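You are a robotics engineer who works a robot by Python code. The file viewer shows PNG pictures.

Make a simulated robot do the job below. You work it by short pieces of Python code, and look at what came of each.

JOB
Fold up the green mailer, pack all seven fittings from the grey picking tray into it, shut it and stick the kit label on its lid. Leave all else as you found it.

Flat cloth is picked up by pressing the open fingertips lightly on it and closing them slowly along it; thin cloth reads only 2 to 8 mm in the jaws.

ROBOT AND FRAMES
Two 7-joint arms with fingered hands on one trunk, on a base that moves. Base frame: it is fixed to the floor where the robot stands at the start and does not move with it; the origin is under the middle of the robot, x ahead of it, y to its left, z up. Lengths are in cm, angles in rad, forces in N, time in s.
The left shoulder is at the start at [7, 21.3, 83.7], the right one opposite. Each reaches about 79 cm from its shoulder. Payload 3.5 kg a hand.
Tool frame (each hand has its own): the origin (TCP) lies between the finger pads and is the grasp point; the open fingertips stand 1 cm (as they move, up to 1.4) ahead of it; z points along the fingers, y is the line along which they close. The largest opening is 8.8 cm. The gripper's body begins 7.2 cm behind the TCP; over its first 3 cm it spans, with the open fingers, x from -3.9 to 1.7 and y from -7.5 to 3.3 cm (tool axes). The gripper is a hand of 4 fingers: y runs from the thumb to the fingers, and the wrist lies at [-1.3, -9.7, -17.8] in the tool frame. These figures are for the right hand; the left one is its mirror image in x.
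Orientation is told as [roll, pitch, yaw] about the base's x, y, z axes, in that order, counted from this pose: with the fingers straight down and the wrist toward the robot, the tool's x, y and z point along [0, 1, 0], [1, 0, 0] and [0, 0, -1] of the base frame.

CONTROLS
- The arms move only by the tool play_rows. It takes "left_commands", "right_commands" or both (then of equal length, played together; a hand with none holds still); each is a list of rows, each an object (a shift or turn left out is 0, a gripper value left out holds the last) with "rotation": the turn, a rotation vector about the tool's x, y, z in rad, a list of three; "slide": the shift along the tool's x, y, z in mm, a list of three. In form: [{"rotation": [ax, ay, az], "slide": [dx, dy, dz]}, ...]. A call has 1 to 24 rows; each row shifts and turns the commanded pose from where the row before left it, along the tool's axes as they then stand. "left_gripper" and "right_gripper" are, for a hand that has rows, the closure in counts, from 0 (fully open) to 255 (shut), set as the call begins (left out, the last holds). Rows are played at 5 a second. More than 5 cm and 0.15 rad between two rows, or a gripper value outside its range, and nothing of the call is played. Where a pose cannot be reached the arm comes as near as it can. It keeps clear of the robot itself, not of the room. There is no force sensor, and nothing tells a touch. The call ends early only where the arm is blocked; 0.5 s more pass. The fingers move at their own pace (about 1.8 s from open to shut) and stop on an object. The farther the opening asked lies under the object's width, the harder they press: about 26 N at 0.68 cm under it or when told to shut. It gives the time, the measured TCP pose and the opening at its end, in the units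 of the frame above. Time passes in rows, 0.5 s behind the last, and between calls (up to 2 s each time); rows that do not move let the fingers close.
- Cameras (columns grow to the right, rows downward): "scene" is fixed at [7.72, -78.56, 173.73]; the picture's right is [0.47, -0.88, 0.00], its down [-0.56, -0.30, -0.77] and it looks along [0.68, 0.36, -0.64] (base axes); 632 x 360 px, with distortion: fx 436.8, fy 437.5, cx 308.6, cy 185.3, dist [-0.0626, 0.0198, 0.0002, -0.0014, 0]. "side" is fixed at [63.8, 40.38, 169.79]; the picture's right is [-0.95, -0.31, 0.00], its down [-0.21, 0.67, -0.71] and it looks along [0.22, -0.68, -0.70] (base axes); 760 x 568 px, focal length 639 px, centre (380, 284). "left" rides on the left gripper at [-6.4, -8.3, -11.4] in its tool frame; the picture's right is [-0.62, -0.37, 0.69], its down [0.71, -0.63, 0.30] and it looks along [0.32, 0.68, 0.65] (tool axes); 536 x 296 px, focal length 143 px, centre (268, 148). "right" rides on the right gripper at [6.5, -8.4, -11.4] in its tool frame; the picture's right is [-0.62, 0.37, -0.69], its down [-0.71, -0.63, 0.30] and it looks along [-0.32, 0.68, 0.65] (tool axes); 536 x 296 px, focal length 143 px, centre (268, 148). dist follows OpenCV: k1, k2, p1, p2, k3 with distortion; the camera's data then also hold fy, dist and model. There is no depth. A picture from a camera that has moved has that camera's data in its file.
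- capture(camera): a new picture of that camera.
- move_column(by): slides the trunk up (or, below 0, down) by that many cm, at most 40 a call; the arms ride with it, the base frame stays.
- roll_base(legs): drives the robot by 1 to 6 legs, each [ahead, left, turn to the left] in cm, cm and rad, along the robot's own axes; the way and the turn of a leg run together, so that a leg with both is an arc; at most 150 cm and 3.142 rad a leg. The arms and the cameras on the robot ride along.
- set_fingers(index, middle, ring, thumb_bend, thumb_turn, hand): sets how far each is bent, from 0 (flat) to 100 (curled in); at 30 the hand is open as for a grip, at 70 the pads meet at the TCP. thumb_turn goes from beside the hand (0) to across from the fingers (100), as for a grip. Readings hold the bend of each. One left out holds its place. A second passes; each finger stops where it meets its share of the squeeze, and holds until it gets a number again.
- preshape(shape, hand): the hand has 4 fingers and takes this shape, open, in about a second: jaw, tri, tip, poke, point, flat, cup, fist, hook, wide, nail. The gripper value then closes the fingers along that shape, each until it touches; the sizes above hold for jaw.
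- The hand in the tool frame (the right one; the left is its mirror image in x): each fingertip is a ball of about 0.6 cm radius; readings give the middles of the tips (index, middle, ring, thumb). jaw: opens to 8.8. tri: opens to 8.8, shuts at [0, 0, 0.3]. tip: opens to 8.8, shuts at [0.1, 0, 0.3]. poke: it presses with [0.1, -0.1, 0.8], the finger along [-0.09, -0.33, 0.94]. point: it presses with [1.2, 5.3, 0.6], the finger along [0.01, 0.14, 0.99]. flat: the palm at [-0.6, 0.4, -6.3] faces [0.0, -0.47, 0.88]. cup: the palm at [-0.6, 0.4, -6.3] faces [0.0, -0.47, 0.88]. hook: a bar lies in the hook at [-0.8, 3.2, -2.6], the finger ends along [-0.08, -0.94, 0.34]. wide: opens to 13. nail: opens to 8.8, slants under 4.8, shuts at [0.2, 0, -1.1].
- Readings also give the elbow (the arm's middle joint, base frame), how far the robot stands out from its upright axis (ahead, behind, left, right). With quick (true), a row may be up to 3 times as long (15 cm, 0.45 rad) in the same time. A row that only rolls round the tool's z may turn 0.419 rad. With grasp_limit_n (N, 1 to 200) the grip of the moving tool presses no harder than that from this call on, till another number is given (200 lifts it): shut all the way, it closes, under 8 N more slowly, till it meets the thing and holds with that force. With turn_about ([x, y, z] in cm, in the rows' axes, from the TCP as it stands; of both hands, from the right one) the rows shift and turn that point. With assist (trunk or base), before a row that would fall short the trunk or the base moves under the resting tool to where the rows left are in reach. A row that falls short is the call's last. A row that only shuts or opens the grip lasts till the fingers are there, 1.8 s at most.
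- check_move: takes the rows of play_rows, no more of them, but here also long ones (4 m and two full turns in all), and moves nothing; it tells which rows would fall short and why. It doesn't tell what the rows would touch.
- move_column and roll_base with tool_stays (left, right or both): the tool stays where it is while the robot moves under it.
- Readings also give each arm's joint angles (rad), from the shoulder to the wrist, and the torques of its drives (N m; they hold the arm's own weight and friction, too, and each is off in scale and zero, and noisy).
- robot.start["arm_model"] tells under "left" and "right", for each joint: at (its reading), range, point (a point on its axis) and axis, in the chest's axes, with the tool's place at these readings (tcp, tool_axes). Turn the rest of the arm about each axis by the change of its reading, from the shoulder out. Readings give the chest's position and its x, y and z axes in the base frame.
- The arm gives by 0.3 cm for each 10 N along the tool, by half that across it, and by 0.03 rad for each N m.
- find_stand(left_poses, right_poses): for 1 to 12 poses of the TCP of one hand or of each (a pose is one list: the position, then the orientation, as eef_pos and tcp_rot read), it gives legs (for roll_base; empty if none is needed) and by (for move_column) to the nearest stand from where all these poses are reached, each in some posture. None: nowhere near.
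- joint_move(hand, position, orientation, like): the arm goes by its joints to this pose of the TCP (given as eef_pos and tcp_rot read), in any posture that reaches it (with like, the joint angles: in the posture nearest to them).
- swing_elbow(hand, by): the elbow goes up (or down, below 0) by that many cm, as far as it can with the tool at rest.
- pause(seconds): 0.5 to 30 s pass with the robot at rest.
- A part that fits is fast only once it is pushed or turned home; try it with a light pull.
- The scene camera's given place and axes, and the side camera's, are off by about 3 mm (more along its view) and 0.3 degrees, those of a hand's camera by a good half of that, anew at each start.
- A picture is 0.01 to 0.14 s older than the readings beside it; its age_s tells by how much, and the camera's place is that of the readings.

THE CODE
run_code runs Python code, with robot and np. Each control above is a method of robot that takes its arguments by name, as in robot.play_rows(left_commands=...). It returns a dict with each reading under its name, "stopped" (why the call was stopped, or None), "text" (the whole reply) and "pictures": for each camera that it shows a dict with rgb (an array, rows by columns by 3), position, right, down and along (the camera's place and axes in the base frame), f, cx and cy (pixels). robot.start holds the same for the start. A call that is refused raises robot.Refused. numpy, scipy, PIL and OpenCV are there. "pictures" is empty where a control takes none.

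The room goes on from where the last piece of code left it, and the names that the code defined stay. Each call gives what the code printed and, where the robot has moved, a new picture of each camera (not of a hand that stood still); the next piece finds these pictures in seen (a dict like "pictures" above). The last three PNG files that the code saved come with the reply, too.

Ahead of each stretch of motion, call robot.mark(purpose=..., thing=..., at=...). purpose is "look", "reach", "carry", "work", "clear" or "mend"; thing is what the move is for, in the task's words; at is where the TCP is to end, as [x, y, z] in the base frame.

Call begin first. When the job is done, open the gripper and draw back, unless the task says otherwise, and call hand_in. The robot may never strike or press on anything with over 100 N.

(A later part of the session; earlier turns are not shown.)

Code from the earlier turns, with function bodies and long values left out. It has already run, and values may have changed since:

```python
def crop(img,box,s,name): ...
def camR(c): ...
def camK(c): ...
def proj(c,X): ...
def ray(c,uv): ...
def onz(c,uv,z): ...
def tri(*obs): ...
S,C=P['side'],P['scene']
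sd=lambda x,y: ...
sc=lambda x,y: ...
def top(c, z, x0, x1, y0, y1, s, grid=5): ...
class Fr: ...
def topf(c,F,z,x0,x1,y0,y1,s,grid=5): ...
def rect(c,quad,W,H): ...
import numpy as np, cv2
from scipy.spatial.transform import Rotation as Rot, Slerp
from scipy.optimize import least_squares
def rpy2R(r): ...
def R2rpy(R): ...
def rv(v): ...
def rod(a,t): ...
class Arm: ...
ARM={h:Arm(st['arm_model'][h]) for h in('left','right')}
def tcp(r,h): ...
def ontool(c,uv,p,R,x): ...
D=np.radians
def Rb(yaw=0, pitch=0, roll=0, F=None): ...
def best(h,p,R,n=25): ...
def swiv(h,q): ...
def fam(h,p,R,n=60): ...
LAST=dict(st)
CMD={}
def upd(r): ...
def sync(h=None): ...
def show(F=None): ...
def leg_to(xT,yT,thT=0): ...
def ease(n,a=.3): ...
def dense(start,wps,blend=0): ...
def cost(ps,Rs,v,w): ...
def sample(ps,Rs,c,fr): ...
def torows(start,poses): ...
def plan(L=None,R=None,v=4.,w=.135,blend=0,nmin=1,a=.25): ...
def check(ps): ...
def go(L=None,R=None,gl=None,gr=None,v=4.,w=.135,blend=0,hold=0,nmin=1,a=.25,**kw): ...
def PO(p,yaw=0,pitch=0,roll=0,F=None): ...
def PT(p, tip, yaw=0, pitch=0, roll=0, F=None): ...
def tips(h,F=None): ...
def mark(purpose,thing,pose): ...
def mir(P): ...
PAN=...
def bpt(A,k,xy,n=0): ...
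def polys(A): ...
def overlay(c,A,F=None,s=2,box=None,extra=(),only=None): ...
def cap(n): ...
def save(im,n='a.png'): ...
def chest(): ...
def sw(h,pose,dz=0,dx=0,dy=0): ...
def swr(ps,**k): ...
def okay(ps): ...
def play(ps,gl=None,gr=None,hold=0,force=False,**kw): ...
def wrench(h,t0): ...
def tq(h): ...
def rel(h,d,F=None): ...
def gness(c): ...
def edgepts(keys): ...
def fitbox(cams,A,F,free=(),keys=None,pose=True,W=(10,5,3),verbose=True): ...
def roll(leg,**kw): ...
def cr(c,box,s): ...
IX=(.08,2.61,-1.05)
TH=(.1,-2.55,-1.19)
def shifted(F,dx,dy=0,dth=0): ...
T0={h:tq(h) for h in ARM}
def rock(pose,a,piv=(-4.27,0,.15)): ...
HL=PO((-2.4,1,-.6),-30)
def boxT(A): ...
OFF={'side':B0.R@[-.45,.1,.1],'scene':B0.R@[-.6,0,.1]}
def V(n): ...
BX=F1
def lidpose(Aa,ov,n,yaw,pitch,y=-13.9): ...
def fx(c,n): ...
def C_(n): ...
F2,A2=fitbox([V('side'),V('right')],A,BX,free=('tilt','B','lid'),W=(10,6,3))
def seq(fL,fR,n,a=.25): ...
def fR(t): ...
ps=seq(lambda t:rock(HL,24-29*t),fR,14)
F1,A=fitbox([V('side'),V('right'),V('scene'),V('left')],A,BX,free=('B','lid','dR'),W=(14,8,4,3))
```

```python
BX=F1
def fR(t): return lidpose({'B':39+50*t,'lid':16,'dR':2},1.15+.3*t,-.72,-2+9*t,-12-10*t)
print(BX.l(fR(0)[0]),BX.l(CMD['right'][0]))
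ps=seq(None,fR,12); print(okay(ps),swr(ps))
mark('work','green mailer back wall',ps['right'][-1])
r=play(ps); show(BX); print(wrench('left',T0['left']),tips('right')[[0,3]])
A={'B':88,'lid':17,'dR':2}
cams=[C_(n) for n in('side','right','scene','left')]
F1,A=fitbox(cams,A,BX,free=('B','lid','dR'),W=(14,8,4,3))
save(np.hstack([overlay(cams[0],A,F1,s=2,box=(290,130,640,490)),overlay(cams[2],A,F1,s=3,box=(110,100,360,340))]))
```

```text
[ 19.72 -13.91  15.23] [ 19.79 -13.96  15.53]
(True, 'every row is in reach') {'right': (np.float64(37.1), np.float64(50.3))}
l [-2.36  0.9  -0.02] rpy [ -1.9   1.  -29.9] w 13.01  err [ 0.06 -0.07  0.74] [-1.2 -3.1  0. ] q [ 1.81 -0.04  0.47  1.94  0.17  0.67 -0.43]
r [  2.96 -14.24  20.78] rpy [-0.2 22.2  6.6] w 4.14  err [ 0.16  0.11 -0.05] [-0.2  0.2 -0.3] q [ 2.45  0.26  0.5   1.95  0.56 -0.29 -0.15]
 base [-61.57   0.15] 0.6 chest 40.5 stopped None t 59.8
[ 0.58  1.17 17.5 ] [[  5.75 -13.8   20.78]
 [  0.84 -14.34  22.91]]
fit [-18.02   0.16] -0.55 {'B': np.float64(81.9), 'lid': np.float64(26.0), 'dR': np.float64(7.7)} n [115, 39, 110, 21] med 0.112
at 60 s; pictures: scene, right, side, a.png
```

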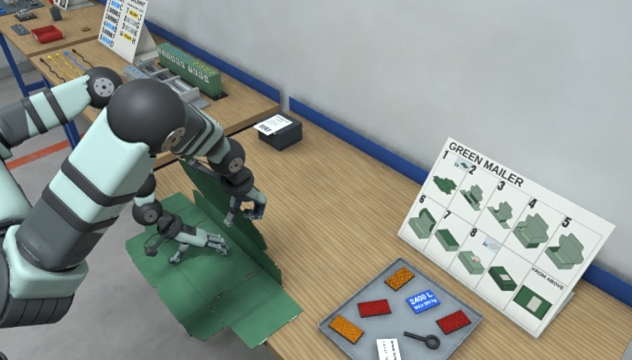

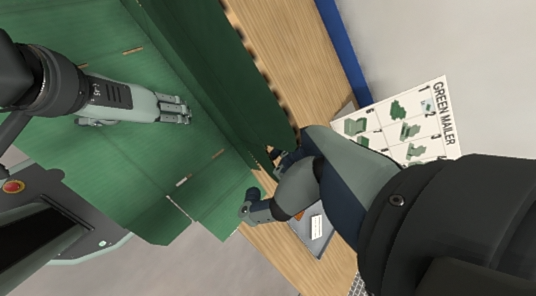

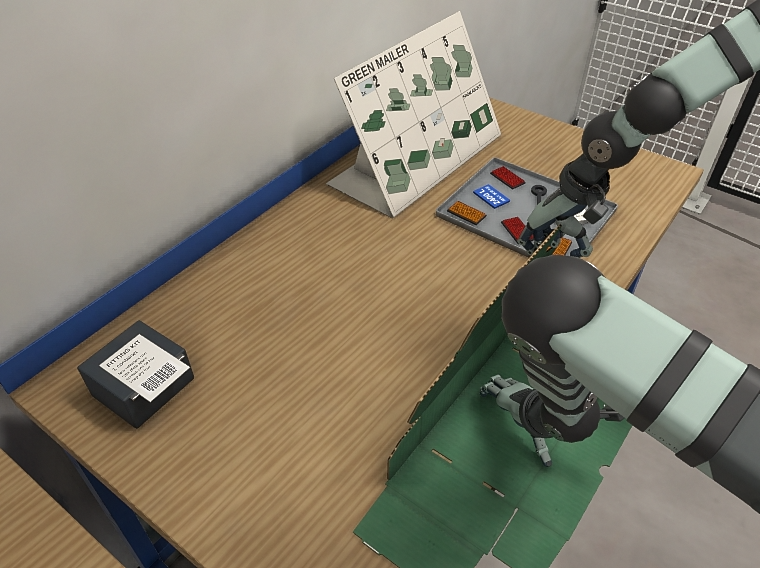

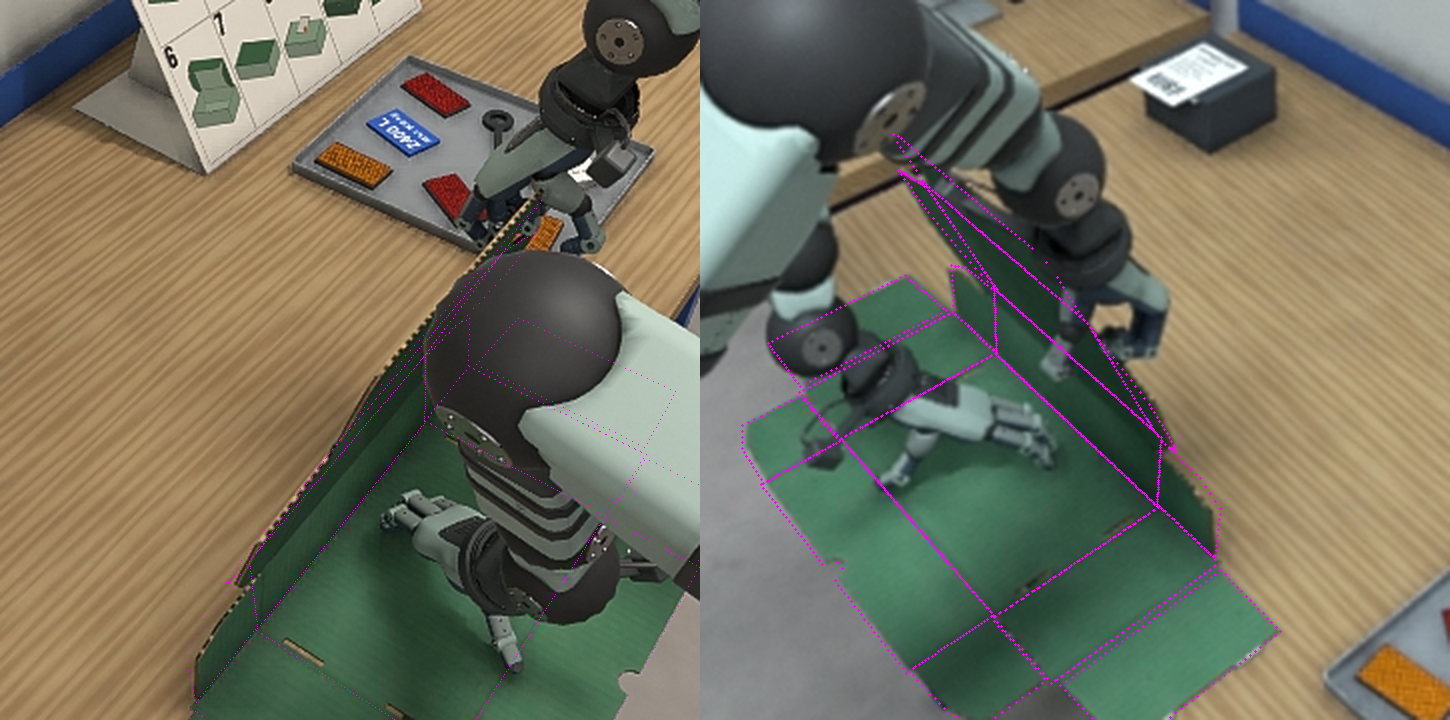

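```python
def solveA(A,F,free,obs):
    # obs: (cam,panel,xy,uv) for a point or (cam,panel,(xy1,xy2),uv) for a point on an edge
    def res(x):
        A2=dict(A); A2.update(zip(free,x)); o=[]
        for c,k,xy,uv in obs:
            if np.ndim(xy)==1: o+=list(proj(c,F.w(bpt(A2,k,xy)))[0]-uv)
            else:
                a,b=[proj(c,F.w(bpt(A2,k,q)))[0] for q in xy]; d=(b-a)/np.linalg.norm(b-a); o.append(d[0]*(uv[1]-a[1])-d[1]*(uv[0]-a[0]))
        return np.array(o)
    so=least_squares(res,[A.get(k,0) for k in free]); A2=dict(A); A2.update(zip(free,map(float,so.x))); print({k:round(A2[k],1) for k in free},'res',np.round(so.fun,1)); return A2
cs=cams[0]
A=solveA(A,BX,('B','lid'),[(cs,'eBL',(14.2,20.33),(388.5,459)),(cs,'eBL',((15.8,12.58),(15.45,17.7)),(405,431)),(cs,'tuck',((39.2,9),(39.2,-9)),(490,307.5)),(cs,'tuck',((39.2,9),(39.2,-9)),(440,372.5))])
A['dR']=2
save(overlay(cs,A,BX,s=4,box=(360,280,560,500),only=('B','eBL','lid','tuck','dL')))
```

```text
{'B': 88.3, 'lid': 17.7} res [-1.6  0.4  0.9 -2.6  2.4]
at 60 s; pictures: a.png
```

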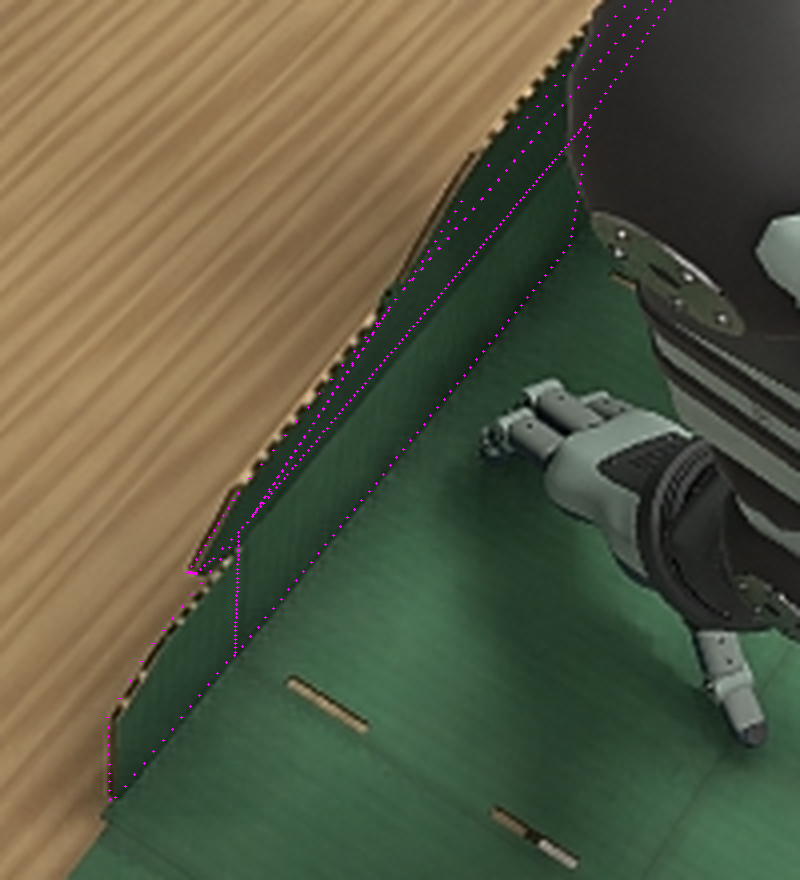

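```python
def iksw(h,pose,ang,q0=None,dx=0,dz=0,dy=0):
    c,Rc=chest(); p=Rc.T@(pose[0]-c)-[dx,dy,dz]; R=Rc.T@pose[1]; a=ARM[h]
    q0=np.clip(LAST[h+'_joint angles'] if q0 is None else q0,a.rng[:,0]+.01,a.rng[:,1]-.01)
    def res(q):
        pp,RR=a.fk(q); return np.r_[(pp-p)/10,Rot.from_matrix(RR@R.T).as_rotvec(),D((swiv(h,q)-ang+180)%360-180)*.2]
    so=least_squares(res,q0,bounds=(a.rng[:,0],a.rng[:,1])); _,_,pts,_=a.fk(so.x,True)
    return so.x,float(np.linalg.norm(so.fun[:6])),BX.l((pts+[dx,dy,dz])@Rc.T+c)
def boxpts(A,keys=None,step=.7):
    T=boxT(A); out=[];lab=[]
    for k in keys or PAN:
        Pp=np.array(PAN[k][3],np.float32); lo,hi=Pp.min(0),Pp.max(0)
        g=[(x,y,0) for x in np.linspace(lo[0],hi[0],int((hi[0]-lo[0])/step)+2) for y in np.linspace(lo[1],hi[1],int((hi[1]-lo[1])/step)+2) if cv2.pointPolygonTest(Pp,(float(x),float(y)),True)>-.05]
        out.append(np.array(g)@T[k][0].T+T[k][1]); lab+=[k]*len(g)
    return np.vstack(out),lab
def segd(X,a,b):
    d=b-a; t=np.clip((X-a)@d/max(d@d,1e-9),0,1); return np.linalg.norm(X-a-np.outer(t,d),axis=1)
print('swivel now',swiv('left',np.array(LAST['left_joint angles'])))
for Bv in(105,113):
  X,lab=boxpts({'B':Bv,'lid':16},['B','lid','tuck','dL'])
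  for dx in(0,-8):
    s=''
    for ang in(200,180,150,120,95):
        q,e,pts=iksw('left',tcp(LAST,'left'),ang,dx=dx); s+=' %d: e%.2f wrist %.1f arm %.1f |'%(ang,e,segd(X,pts[5],pts[5]).min(),segd(X,pts[4],pts[3]).min())
    print(Bv,dx,s)
q=np.array(LAST['left_joint angles']); _,_,pts,_=ARM['left'].fk(q,True); c,Rc=chest(); W=pts@Rc.T+c; print(BX.l(W))
save(overlay(cams[2],None,s=6,box=(120,150,240,280),extra=BX.l(W[3:])))
print('px per cm',436.8/np.linalg.norm(W[5]-C['position'])*6)
```

```text
swivel now 150.33717441373025
105 0  200: e0.01 wrist 8.2 arm 3.3 | 180: e0.00 wrist 8.3 arm 3.4 | 150: e0.00 wrist 8.3 arm 2.9 | 120: e0.00 wrist 8.3 arm 3.6 | 95: e0.00 wrist 8.3 arm 4.2 |
105 -8  200: e0.01 wrist 8.2 arm 5.4 | 180: e0.00 wrist 8.3 arm 5.5 | 150: e0.00 wrist 8.3 arm 5.4 | 120: e0.00 wrist 8.3 arm 5.4 | 95: e0.00 wrist 8.3 arm 5.6 |
113 0  200: e0.01 wrist 4.7 arm 0.4 | 180: e0.00 wrist 4.8 arm 0.1 | 150: e0.00 wrist 4.8 arm 0.4 | 120: e0.00 wrist 4.8 arm 0.2 | 95: e0.00 wrist 4.8 arm 0.6 |
113 -8  200: e0.01 wrist 4.8 arm 1.2 | 180: e0.00 wrist 4.8 arm 1.3 | 150: e0.00 wrist 4.8 arm 1.3 | 120: e0.00 wrist 4.8 arm 1.2 | 95: e0.00 wrist 4.8 arm 1.7 |
[[-37.01  14.01  40.46]
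 [-37.16  20.74  40.46]
 [-28.56  20.55  42.54]
 [ -7.91  18.77  44.87]
 [ -8.66   9.04  24.77]
 [ -9.67   7.15  17.86]
 [ -6.93   5.41  13.42]]
px per cm 23.991742012472937
at 60 s; pictures: a.png
```

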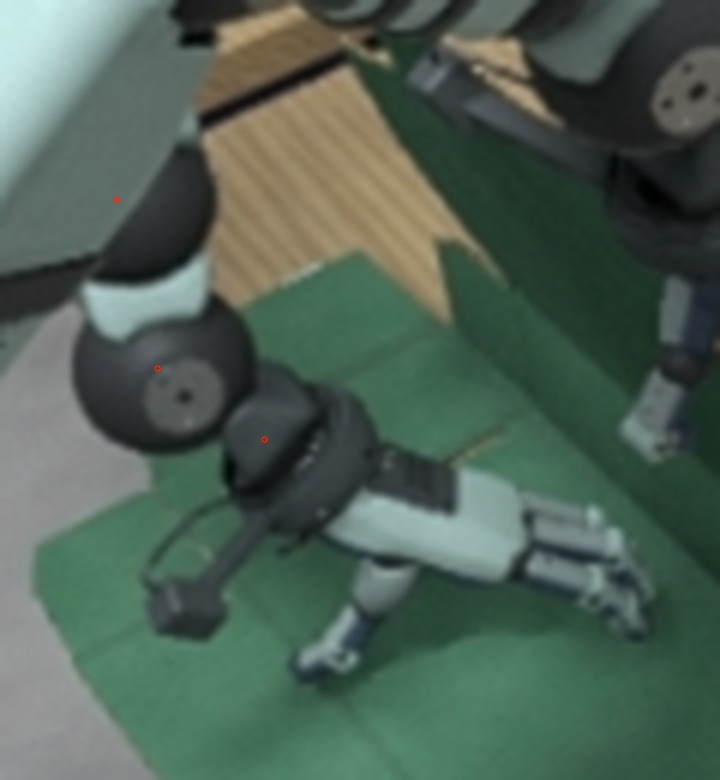

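```python
FT=(.89,6.86,-.78)
def pivot(pose,tip,Rn): return pose[0]+pose[1]@np.array(tip)-Rn@np.array(tip),Rn
X,lab=boxpts({'B':116,'lid':17},['B','lid','tuck','dL'])
pl=tcp(LAST,'left')
for pit,yaw in((0,-10),(10,-30),(16,-25),(22,-20)):
  g=pivot(pl,FT,Rb(yaw,pit,0,BX))
  for dx in(-8,-13):
    s=''
    for ang in(180,150,120,90):
        q,e,pts=iksw('left',g,ang,dx=dx); s+=' %d: e%.2f wrist %.1f arm %.1f |'%(ang,e,segd(X,pts[5],pts[5]).min(),segd(X,pts[4],pts[3]).min())
    print(pit,yaw,dx,s)
```

```text
0 -10 -8  180: e0.01 wrist 5.3 arm 2.9 | 150: e0.00 wrist 5.3 arm 2.1 | 120: e0.00 wrist 5.3 arm 0.8 | 90: e0.00 wrist 5.3 arm 0.4 |
0 -10 -13  180: e0.00 wrist 5.3 arm 3.7 | 150: e0.00 wrist 5.3 arm 3.0 | 120: e0.00 wrist 5.3 arm 1.7 | 90: e0.00 wrist 5.3 arm 1.4 |
10 -30 -8  180: e0.00 wrist 7.7 arm 2.1 | 150: e0.00 wrist 7.7 arm 2.9 | 120: e0.00 wrist 7.7 arm 4.6 | 90: e0.00 wrist 7.6 arm 6.6 |
10 -30 -13  180: e0.00 wrist 7.7 arm 3.6 | 150: e0.00 wrist 7.7 arm 4.2 | 120: e0.00 wrist 7.7 arm 5.3 | 90: e0.00 wrist 7.6 arm 6.8 |
16 -25 -8  180: e0.00 wrist 10.5 arm 4.1 | 150: e0.00 wrist 10.6 arm 4.1 | 120: e0.00 wrist 10.5 arm 7.1 | 90: e0.00 wrist 10.5 arm 10.2 |
16 -25 -13  180: e0.00 wrist 10.6 arm 5.7 | 150: e0.00 wrist 10.6 arm 5.9 | 120: e0.00 wrist 10.5 arm 8.0 | 90: e0.00 wrist 10.5 arm 10.2 |
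22 -20 -8  180: e0.00 wrist 13.3 arm 5.7 | 150: e0.00 wrist 13.4 arm 5.0 | 120: e0.00 wrist 13.4 arm 8.8 | 90: e0.00 wrist 13.3 arm 13.6 |
22 -20 -13  180: e0.00 wrist 13.4 arm 7.8 | 150: e0.00 wrist 13.4 arm 7.4 | 120: e0.00 wrist 13.4 arm 10.1 | 90: e0.00 wrist 13.3 arm 13.7 |
at 60 s; pictures: none, as the robot has not moved
```

```python
g=pivot(CMD['left'],FT,Rb(-25,16,0,BX))
mark('work','green mailer back wall',g)
print(tq('left'),wrench('left',T0['left']))
r=upd(robot.set_fingers(thumb_turn=10,hand='left')); print(r['left_fingertips'],r['left_bend']); print(tq('left'),wrench('left',T0['left'])); show(BX)
r=go(L=[g],w=.08); show(BX); print(tips('left'),r['left_bend'],tq('left'))
```

```text
[ 6.55 -0.42  0.17  0.58  0.42 -1.69 -0.03] [ 0.58  1.17 17.5 ]
[[-0.56, 7.07, -1.27], [1.09, 7.13, -1.15], [2.29, 7.09, -1.39], [-5.2, -6.84, -2.92]] [13.0, 15.0, 12.0, 0.0, 63.0]
[ 6.68 -0.08 -0.07  0.45  0.52 -1.65  0.02] [ 0.35  0.66 17.33]
l [-2.37  0.86 -0.02] rpy [ -1.9   1.1 -30.1] w 13.19  err [ 0.04 -0.11  0.74] [-1.1 -3.1 -0.3] q [ 1.81 -0.04  0.47  1.94  0.17  0.67 -0.44]
r [  2.95 -14.25  20.78] rpy [-0.2 22.2  6.6] w 4.07  err [ 0.16  0.1  -0.05] [-0.2  0.2 -0.3] q [ 2.45  0.26  0.5   1.95  0.56 -0.29 -0.15]
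 base [-61.57   0.15] 0.6 chest 40.5 stopped None t 61.1
l [-2.08  0.14 -2.65] rpy [  0.5 -18.1 -25.5] w 14.15  err [ 0.06 -0.09  0.53] [-0.5 -2.1 -0.4] q [ 1.61 -0.18  0.27  1.9  -0.17  1.21 -0.54]
r [  2.98 -14.19  20.82] rpy [-0.2 22.3  6.6] w 4.14  err [ 0.19  0.16 -0.01] [-0.2  0.3 -0.3] q [ 2.46  0.26  0.5   1.96  0.56 -0.29 -0.15]
 base [-61.56   0.14] 0.6 chest 40.5 stopped None t 62.6
[[  3.52  -3.15   0.9 ]
 [  4.38  -1.97   0.81]
 [  4.62  -0.57   0.98]
 [-11.94  -4.76   3.58]] [12.0, 13.0, 12.0, 0.0, 10.0] [ 7.46  0.1   0.37  1.12  0.23 -1.44 -0.02]
at 63 s; pictures: scene, left, side
```

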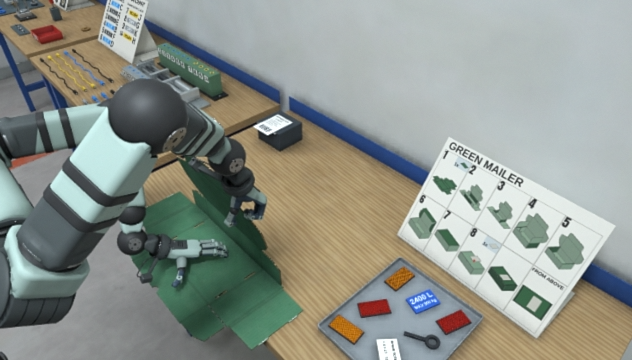

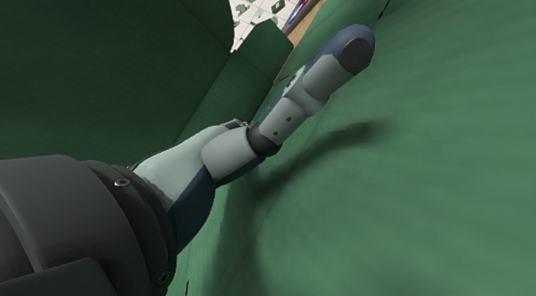

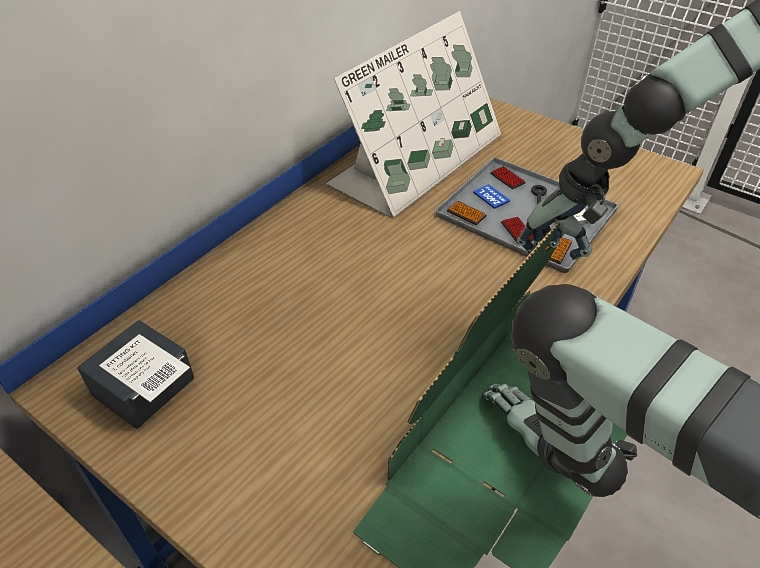

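```python
r=roll([-8,0,0],tool_stays='both'); show(BX); print(tips('left'),tq('left'),tips('right')[0])
def armpts(h):
    _,_,pts,_=ARM[h].fk(np.array(LAST[h+'_joint angles']),True); c,Rc=chest(); return BX.l(pts@Rc.T+c)
pts=armpts('left'); print(swiv('left',np.array(LAST['left_joint angles'])),segd(X,pts[5],pts[5]).min(),segd(X,pts[4],pts[3]).min())
```

```text
l [-2.07  0.12 -2.68] rpy [  0.1 -18.  -25.2] w 14.15  err [ 0.07 -0.1   0.5 ] [-0.8 -1.9 -0.2] q [ 1.62 -0.13  0.28  1.67 -0.16  0.94 -0.54]
r [  2.97 -14.29  20.78] rpy [-0.2 22.3  6.6] w 4.16  err [ 0.17  0.06 -0.05] [-0.2  0.3 -0.3] q [ 2.3   0.17  0.48  1.57  0.55 -0.47 -0.28]
 base [-69.79  -0.33] 0.9 chest 40.5 stopped None t 65.3
[[  3.55  -3.13   0.87]
 [  4.4   -1.95   0.77]
 [  4.64  -0.55   0.93]
 [-11.89  -4.77   3.61]] [ 8.    0.23  0.31  1.29  0.58 -1.58 -0.05] [  5.73 -13.76  20.82]
155.69285693953427 11.68445066692873 4.339679789913636
at 65 s; pictures: scene, side
```

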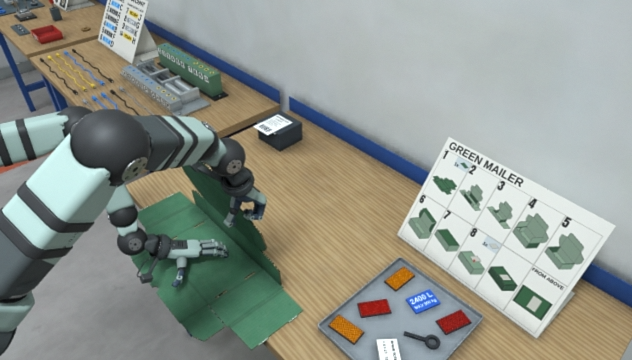

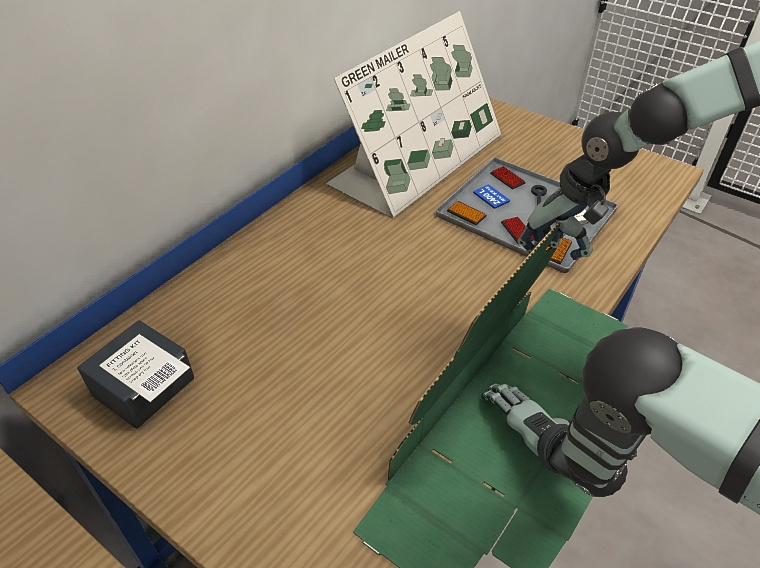

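```python
def fR(t): return lidpose({'B':89+23*t,'lid':16,'dR':2},1.45,-.72,7,-22-6*t)
ps=seq(None,fR,7); print(okay(ps),swr(ps))
mark('work','green mailer back wall',ps['right'][-1])
r=play(ps,hold=2); show(BX); print(tips('left')[1],tips('right')[0]); cL=[C_(n) for n in('side','scene')]
def fR(t): return lidpose({'B':112-27*t,'lid':16-16*t,'dR':2},1.45,-.72,7-7*t,-28+10*t)
ps=seq(None,fR,8); r=play(ps); show(BX); print(tips('right')[0])
cs=C_('side'); cc=C_('scene')
save(np.hstack([overlay(cL[0],{'B':112,'lid':16},s=2.4,box=(340,200,660,520)),overlay(cs,{'B':90,'lid':0},s=2.4,box=(320,190,640,510))]))
```

```text
(True, 'every row is in reach') {'right': (np.float64(39.4), np.float64(44.6))}
l [-1.79  0.08 -2.39] rpy [  0.3 -19.  -25.2] w 14.02  err [ 0.35 -0.14  0.79] [-1.  -2.9 -0.1] q [ 1.63 -0.13  0.27  1.67 -0.18  0.96 -0.55]
r [ -4.96 -14.16  18.52] rpy [-0.  28.   6.7] w 4.12  err [0.08 0.19 0.06] [-0.   0.  -0.3] q [ 2.37  0.23  0.51  1.86  0.56 -0.38 -0.17]
 base [-69.79  -0.33] 0.9 chest 40.5 stopped None t 67.8
[ 4.37 -1.89  0.87] [ -2.21 -13.63  18.28]
l [-1.8   0.07 -2.39] rpy [  0.3 -19.  -25.2] w 14.02  err [ 0.34 -0.15  0.79] [-1.  -2.9 -0.1] q [ 1.62 -0.13  0.27  1.67 -0.18  0.96 -0.55]
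r [  8.04 -14.07  20.82] rpy [-0.1 18.5 -0.3] w 4.07  err [ 0.18 -0.06  0.04] [-0.1  0.5 -0.3] q [ 2.21  0.11  0.46  1.37  0.55 -0.49 -0.2 ]
 base [-69.78  -0.34] 0.9 chest 40.5 stopped None t 69.8
[ 10.84 -13.88  21.04]
at 70 s; pictures: scene, right, side, a.png
```

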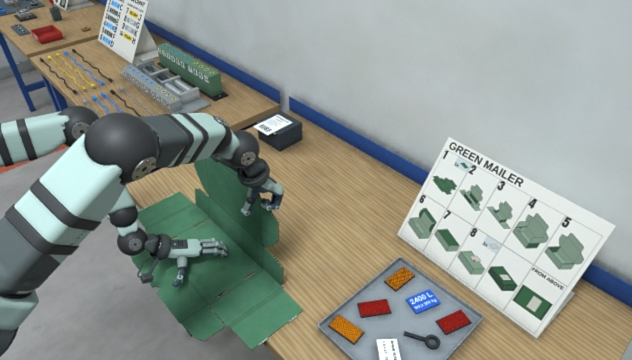

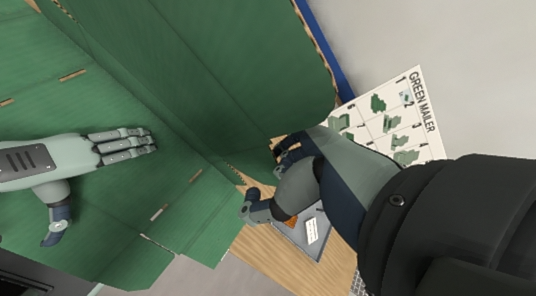

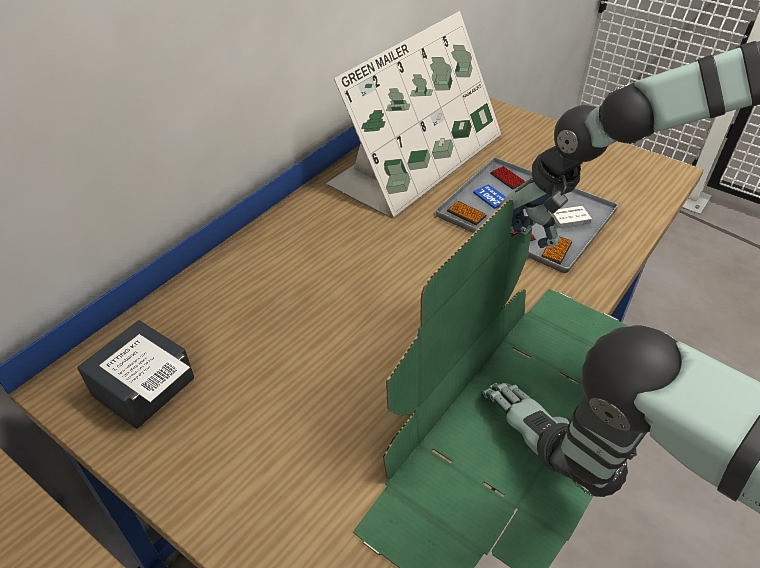

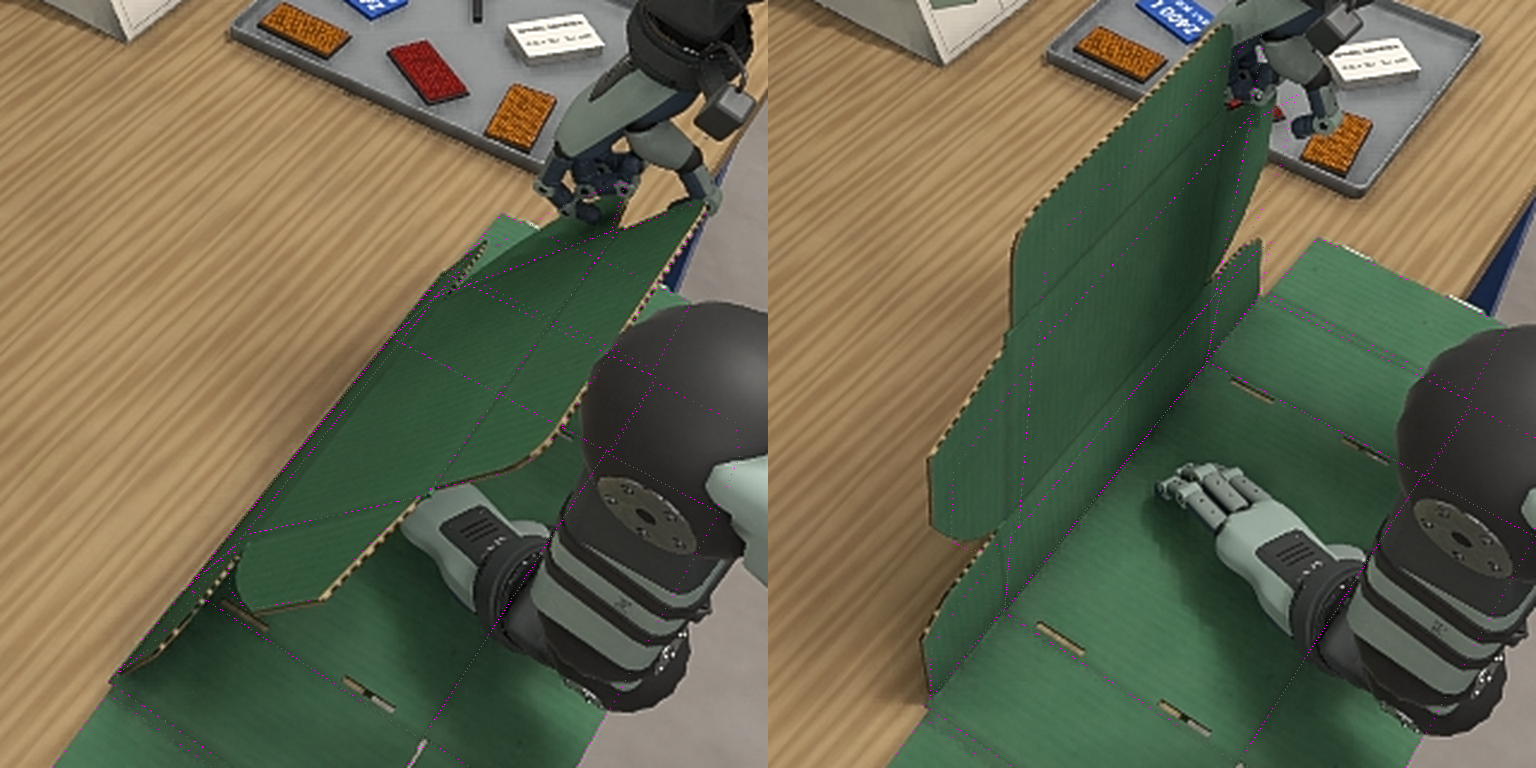

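```python
A={'B':85,'lid':0}
F1,A=fitbox([V('side'),V('scene'),V('right')],A,BX,free=('B','lid','dR'),W=(8,4,3))
T=boxT(A); Rr,t=T['dR']; print('index tip in flap frame',(F1.l(BX.w(tips('right')[0]))-t)@Rr, LAST['right_fingertips'][0]); print(tq('left'))
save(np.hstack([overlay(V('right'),A,F1,s=5,box=(210,90,350,230),extra=tips('right',F1)),overlay(V('scene'),A,F1,s=5,box=(180,150,320,290))]))
```

```text
fit [-17.98   0.14] -0.68 {'B': np.float64(83.1), 'lid': np.float64(4.7), 'dR': np.float64(0.5)} n [183, 119, 56] med 0.065
index tip in flap frame [ 29.16 -13.85  -1.2 ] [0.2, 2.58, -1.1]
[10.25  0.31  1.11  0.59 -0.01 -0.66  0.01]
at 70 s; pictures: a.png
```

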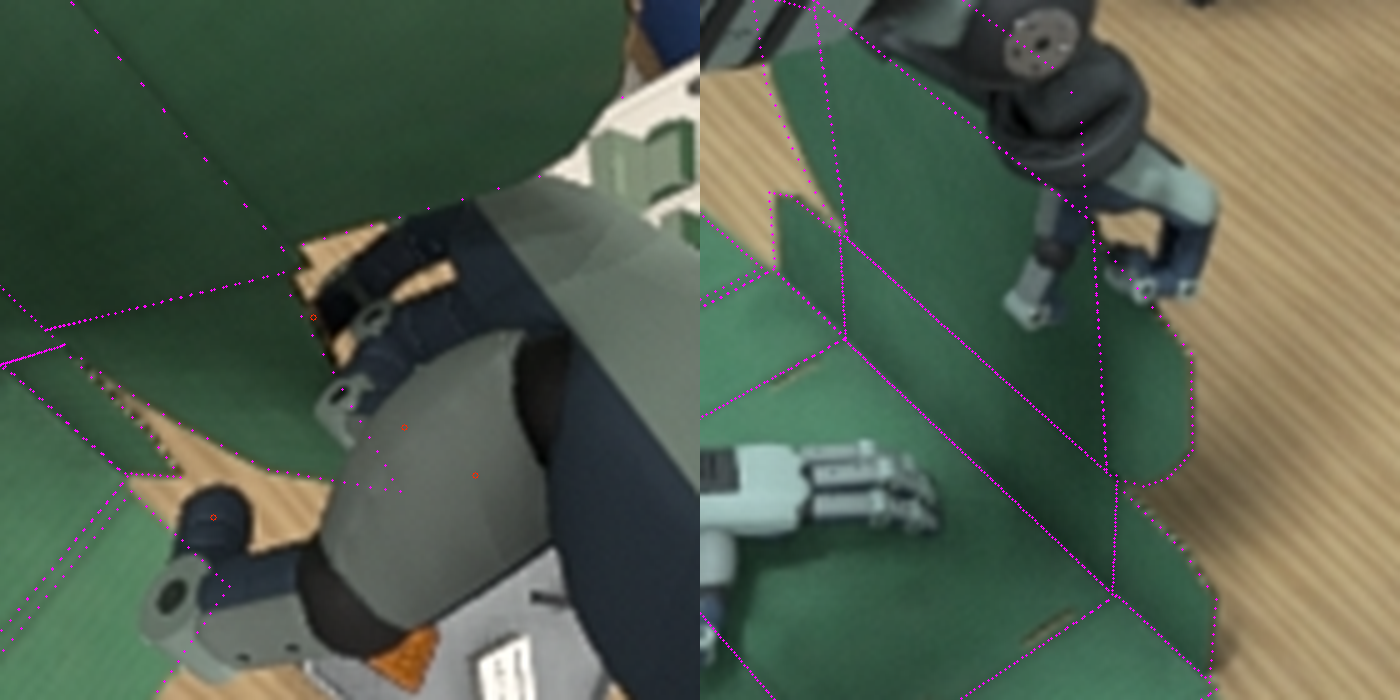

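```python
BX=F1; sync('left')
g=pivot(CMD['left'],FT,Rb(-25,21,0,BX)); g=(g[0]-[0,0,.55],g[1])
def fR(t): return lidpose({'B':84+34*t,'lid':3+14*min(1,t*1.3),'dR':2},1.45,-.72,7*t,-18-12*t)
mark('work','green mailer back wall',fR(1))
p0=CMD['left']
def lerp(a,b,t): return a[0]*(1-t)+b[0]*t,a[1]@rv(t*Rot.from_matrix(a[1].T@b[1]).as_rotvec())
ps=seq(lambda t:lerp(p0,g,min(1,t*4)),fR,11); r=play(ps,hold=2); show(BX); print(tips('left')[1],tq('left')); cL=[C_(n) for n in('side','scene')]
fitbox(cL,{'B':118,'lid':17,'dR':2},BX,free=('B','lid'),W=(6,4,3))
def fR(t): return lidpose({'B':118-31*t,'lid':17-14*t,'dR':2},1.45-.9*t,-.72-.6*t,7-7*t,-30+12*t)
ps=seq(None,fR,9); r=play(ps); show(BX)
F1,A=fitbox([C_('side'),C_('scene'),C_('right')],{'B':89,'lid':5},BX,free=('B','lid','dR'),W=(8,4,3))
Rr,t=boxT(A)['dR']; print('index tip in flap frame',(F1.l(BX.w(tips('right')[0]))-t)@Rr)
```

```text
l [-1.96 -0.07 -2.9 ] rpy [ -0.3 -21.5 -24.6] w 14.13  err [-0.23 -0.09  0.25] [-0.5 -0.4  0.3] q [ 1.59 -0.15  0.23  1.64 -0.25  1.01 -0.56]
r [ -6.92 -14.33  17.2 ] rpy [-0.1 30.   6.8] w 4.09  err [ 0.1   0.01 -0.02] [-0.1 -0.  -0.1] q [ 2.35  0.24  0.51  1.92  0.57 -0.35 -0.16]
 base [-69.78  -0.34] 0.9 chest 40.5 stopped None t 72.4
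[ 4.29 -1.97  0.7 ] [ 8.89  0.42  0.53  0.88  0.29 -1.23  0.01]
fit [-18.01   0.16] -0.6 {'B': np.float64(113.8), 'lid': np.float64(22.6)} n [226, 130] med 0.035
l [-1.96 -0.07 -2.9 ] rpy [ -0.3 -21.5 -24.6] w 14.15  err [-0.23 -0.09  0.25] [-0.5 -0.4  0.3] q [ 1.59 -0.15  0.23  1.64 -0.25  1.01 -0.56]
r [  7.17 -14.08  21.83] rpy [ 0.2 18.3 -0.4] w 4.1  err [ 0.12 -0.06  0.02] [ 0.2  0.3 -0.4] q [ 2.25  0.12  0.47  1.42  0.56 -0.48 -0.19]
 base [-69.79  -0.33] 0.9 chest 40.5 stopped None t 74.6
fit [-17.99   0.15] -0.68 {'B': np.float64(86.8), 'lid': np.float64(3.9), 'dR': np.float64(0.2)} n [184, 120, 54] med 0.076
index tip in flap frame [ 30.04 -14.03  -1.51]
at 75 s; pictures: scene, right, left, side
```

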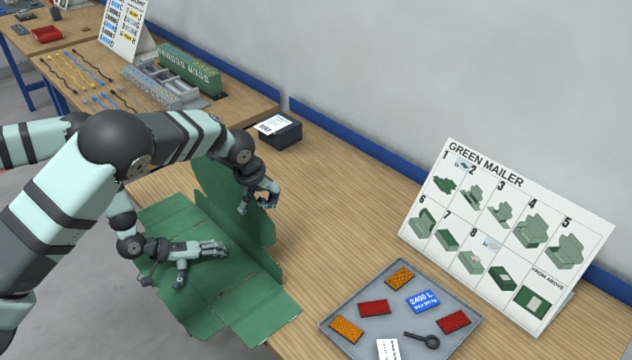

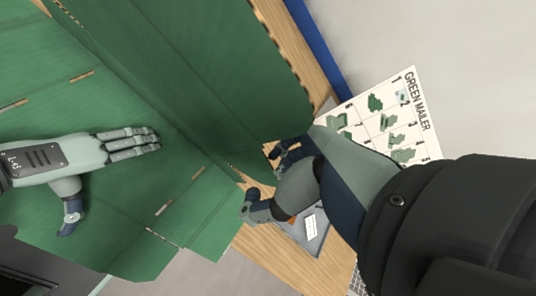

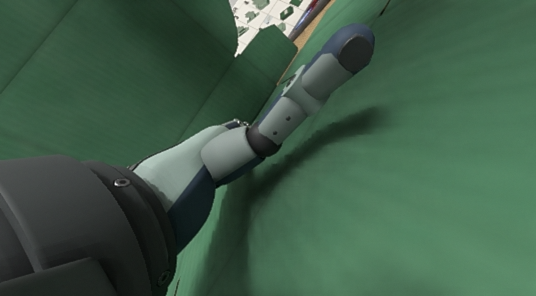

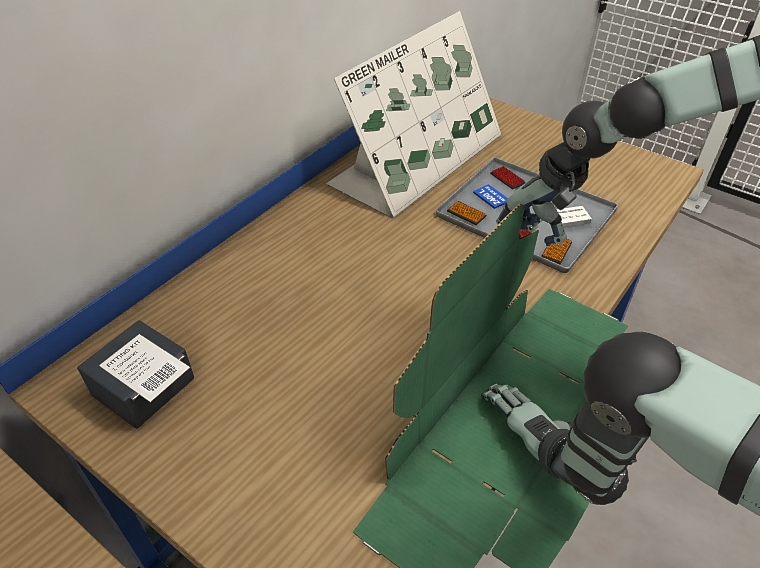

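```python
BX=F1; A={'B':87,'lid':4}; sync('left')
def fw(th,ov,n,pitch,y=-7,yaw=0): return PT(bpt({'F':th},'F',(-16.03+ov,y),n),TH,yaw,pitch)
HL=PO((-.5,4.3,1.0),-90)
L=[pivot((CMD['left'][0]+[0,0,2.5],CMD['left'][1]),FT,Rb(-35,8,0,BX)),PO((-.5,4,3),-70),HL]
R=[PT((10,-16,24.5),IX,0,-16),PT((3,-20,23),IX,0,-8),PT((-16,-12,8),TH,0,12),fw(0,-1.6,2,20),fw(0,-1.6,-1.0,22)]
ps=plan(L=L,R=R,blend=1.5,v=3.5); print(len(ps['left']),okay(ps),swr(ps))
mark('reach','green mailer front wall',R[-1])
r=play(ps,gl=0); show(BX); print(tips('left'),tips('right')[[0,3]])
F1,A=fitbox([C_('side'),C_('scene'),C_('right')],A,BX,free=('B','lid','F'),W=(8,4,3))
```

```text
16 (False, "right hand would fall short: row 12, 13, 14, 15 (row 12: the arm would meet the robot's body; short by 2.2 cm and 0.035 rad; another posture of the arm reaches the last pose; with assist the robot looks for a place from which the rows are in reach)") {'left': (np.float64(42.5), np.float64(50.9)), 'right': (np.float64(26.2), np.float64(47.5))}
Traceback (most recent call last):
  File "code44", line 9, in <module>
    r=play(ps,gl=0); show(BX); print(tips('left'),tips('right')[[0,3]])
RuntimeError: NOT PLAYED: right hand would fall short: row 12, 13, 14, 15 (row 12: the arm would meet the robot's body; short by 2.2 cm and 0.035 rad; another posture of the arm reaches the last pose; with assist the robot looks for a place from which the rows are in reach){'left': (np.float64(42.5), np.float64(50.9)), 'right': (np.float64(26.2), np.float64(47.5))}
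at 75 s; pictures: scene, side
```

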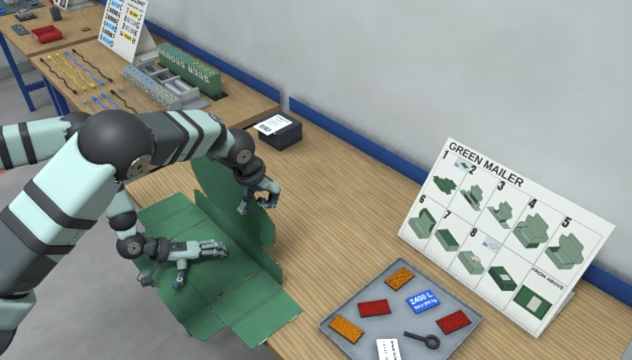

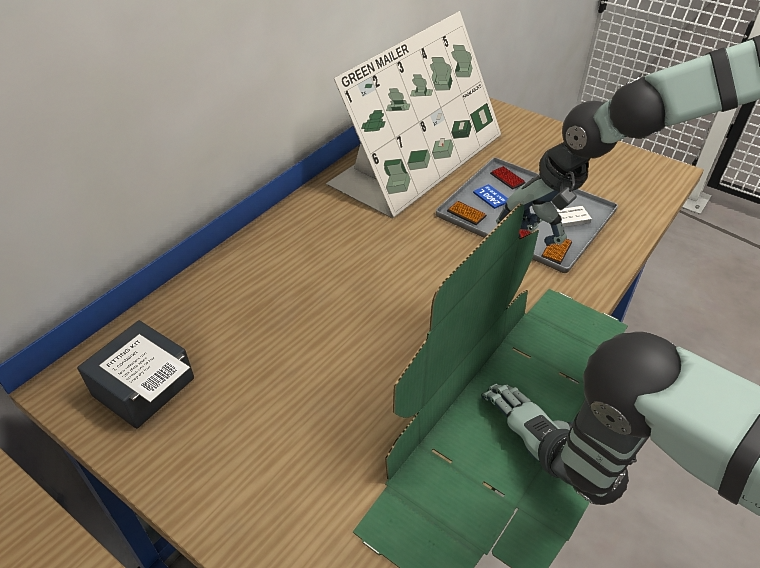

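```python
def arcF(y,yaw,p0): return [fw(0,.8,-1,p0,y,yaw)]+[fw(t,.8+.5*t/118,-.72,p0-(p0-3)*t/118,y,yaw*(1-t/118)) for t in np.linspace(10,118,8)]
for y,yaw,p0 in((-7,0,22),(-7,0,18),(-5,0,20),(-5,-15,20),(-8,15,20)):
    R=[PT((10,-16,24.5),IX,0,-16),PT((3,-20,23),IX,0,-12),PT((-12,y-3,5),TH,yaw,0),fw(0,-1.6,1.5,p0-10,y,yaw),fw(0,-1.6,-1.0,p0,y,yaw)]
    ps=plan(R=R,blend=1.5,v=3.5); o=okay(ps); ps2=plan(R=R+arcF(y,yaw,p0),v=3.5); print(y,yaw,p0,o[1][:170],swr(ps),okay(ps2)[1][:170])
```

```text
-7 0 22 right hand would fall short: row 14, 15 (row 14: joint 2, 5 at its end (1 is at the shoulder); short by 1.3 cm and 0.087 rad; another posture of the arm reaches the last  {'right': (np.float64(31.8), np.float64(47.5))} right hand would fall short: row 14, 15 (row 14: joint 2, 5 at its end (1 is at the shoulder); short by 0.8 cm and 0.017 rad; another posture of the arm reaches the last 
-7 0 18 right hand would fall short: row 14, 15 (row 14: joint 2, 5 at its end (1 is at the shoulder); short by 0.5 cm and 0.035 rad; another posture of the arm reaches the last  {'right': (np.float64(31.9), np.float64(47.5))} right hand would fall short: row 15, 16 (row 15: joint 2, 5 at its end (1 is at the shoulder); short by 0.3 cm and 0.017 rad; another posture of the arm reaches the last 
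-5 0 20 right hand would fall short: row 15, 16, 17 (row 15: joint 2, 5 at its end (1 is at the shoulder); short by 1.1 cm and 0.087 rad; another posture of the arm reaches the l {'right': (np.float64(32.7), np.float64(47.5))} right hand would fall short: row 15, 16 (row 15: joint 2, 5 at its end (1 is at the shoulder); short by 0.8 cm and 0.035 rad; another posture of the arm reaches the last 
-5 -15 20 right hand would fall short: row 14, 15, 16, 17 (row 14: joint 2, 5 at its end (1 is at the shoulder); short by 0.8 cm and 0.017 rad; another posture of the arm reaches t {'right': (np.float64(33.0), np.float64(47.5))} right hand would fall short: row 15, 16 (row 15: joint 2, 5 at its end (1 is at the shoulder); short by 1.7 cm and 0.07 rad; another posture of the arm reaches the last p
-8 15 20 every row is in reach {'right': (np.float64(31.0), np.float64(47.5))} every row is in reach
at 75 s; pictures: scene, side
```

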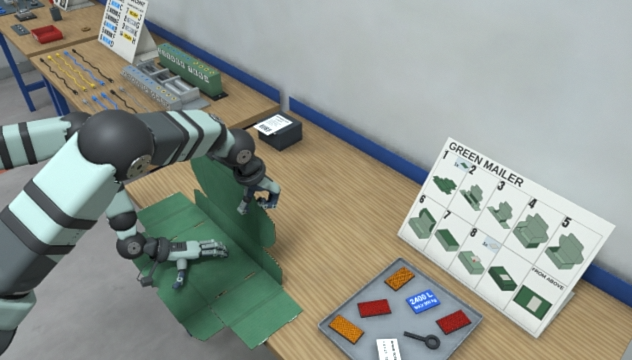

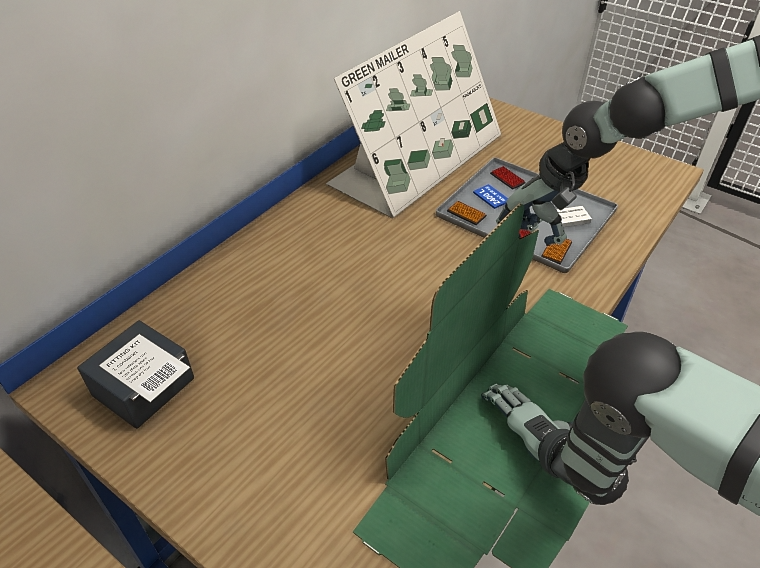

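```python
y,yaw,p0=-8,17,23
R=[PT((10,-16,24.5),IX,0,-16),PT((3,-20,23),IX,0,-12),PT((-12,y-3,5),TH,yaw,0),fw(0,-1.6,1.5,p0-10,y,yaw),fw(0,-1.6,-.9,p0,y,yaw)]
ps=plan(L=L,R=R,blend=1.5,v=3.5); print(len(ps['left']),okay(ps),swr(ps))
mark('reach','green mailer front wall',R[-1])
r=play(ps,gl=0); show(BX); print(tips('left'),tips('right')[[0,3]]); T0={h:tq(h) for h in ARM}
F1,A=fitbox([C_('side'),C_('scene'),C_('right')],A,BX,free=('B','lid','F'),W=(8,4,3))
```

```text
16 (True, 'every row is in reach') {'left': (np.float64(42.5), np.float64(50.9)), 'right': (np.float64(30.8), np.float64(47.5))}
l [-0.41  4.37  0.38] rpy [ -1.1   0.6 -90.4] w 12.9  err [ 0.09  0.07 -0.62] [ 0.6  1.1 -0.4] q [ 1.67 -0.09 -0.05  1.13 -0.76 -0.39 -1.15]
r [-14.92  -7.01  -0.77] rpy [ -0.3 -22.6  17. ] w 4.1  err [-0.    0.27  0.03] [-0.4  0.3 -0.1] q [ 1.47  0.04  0.48  2.14  0.58  1.64 -0.01]
 base [-69.79  -0.33] 0.9 chest 40.4 stopped None t 78.9
[[-0.96 -2.66  1.41]
 [ 0.46 -2.86  1.4 ]
 [ 1.83 -2.82  1.72]
 [-0.31 11.43  1.76]] [[-13.07  -6.35   1.22]
 [-17.83  -7.74  -0.75]]
fit [-18.02   0.11] -0.65 {'B': np.float64(86.7), 'lid': np.float64(3.8), 'F': np.float64(0.9)} n [188, 162, 76] med 0.069
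at 79 s; pictures: scene, right, left, side
```

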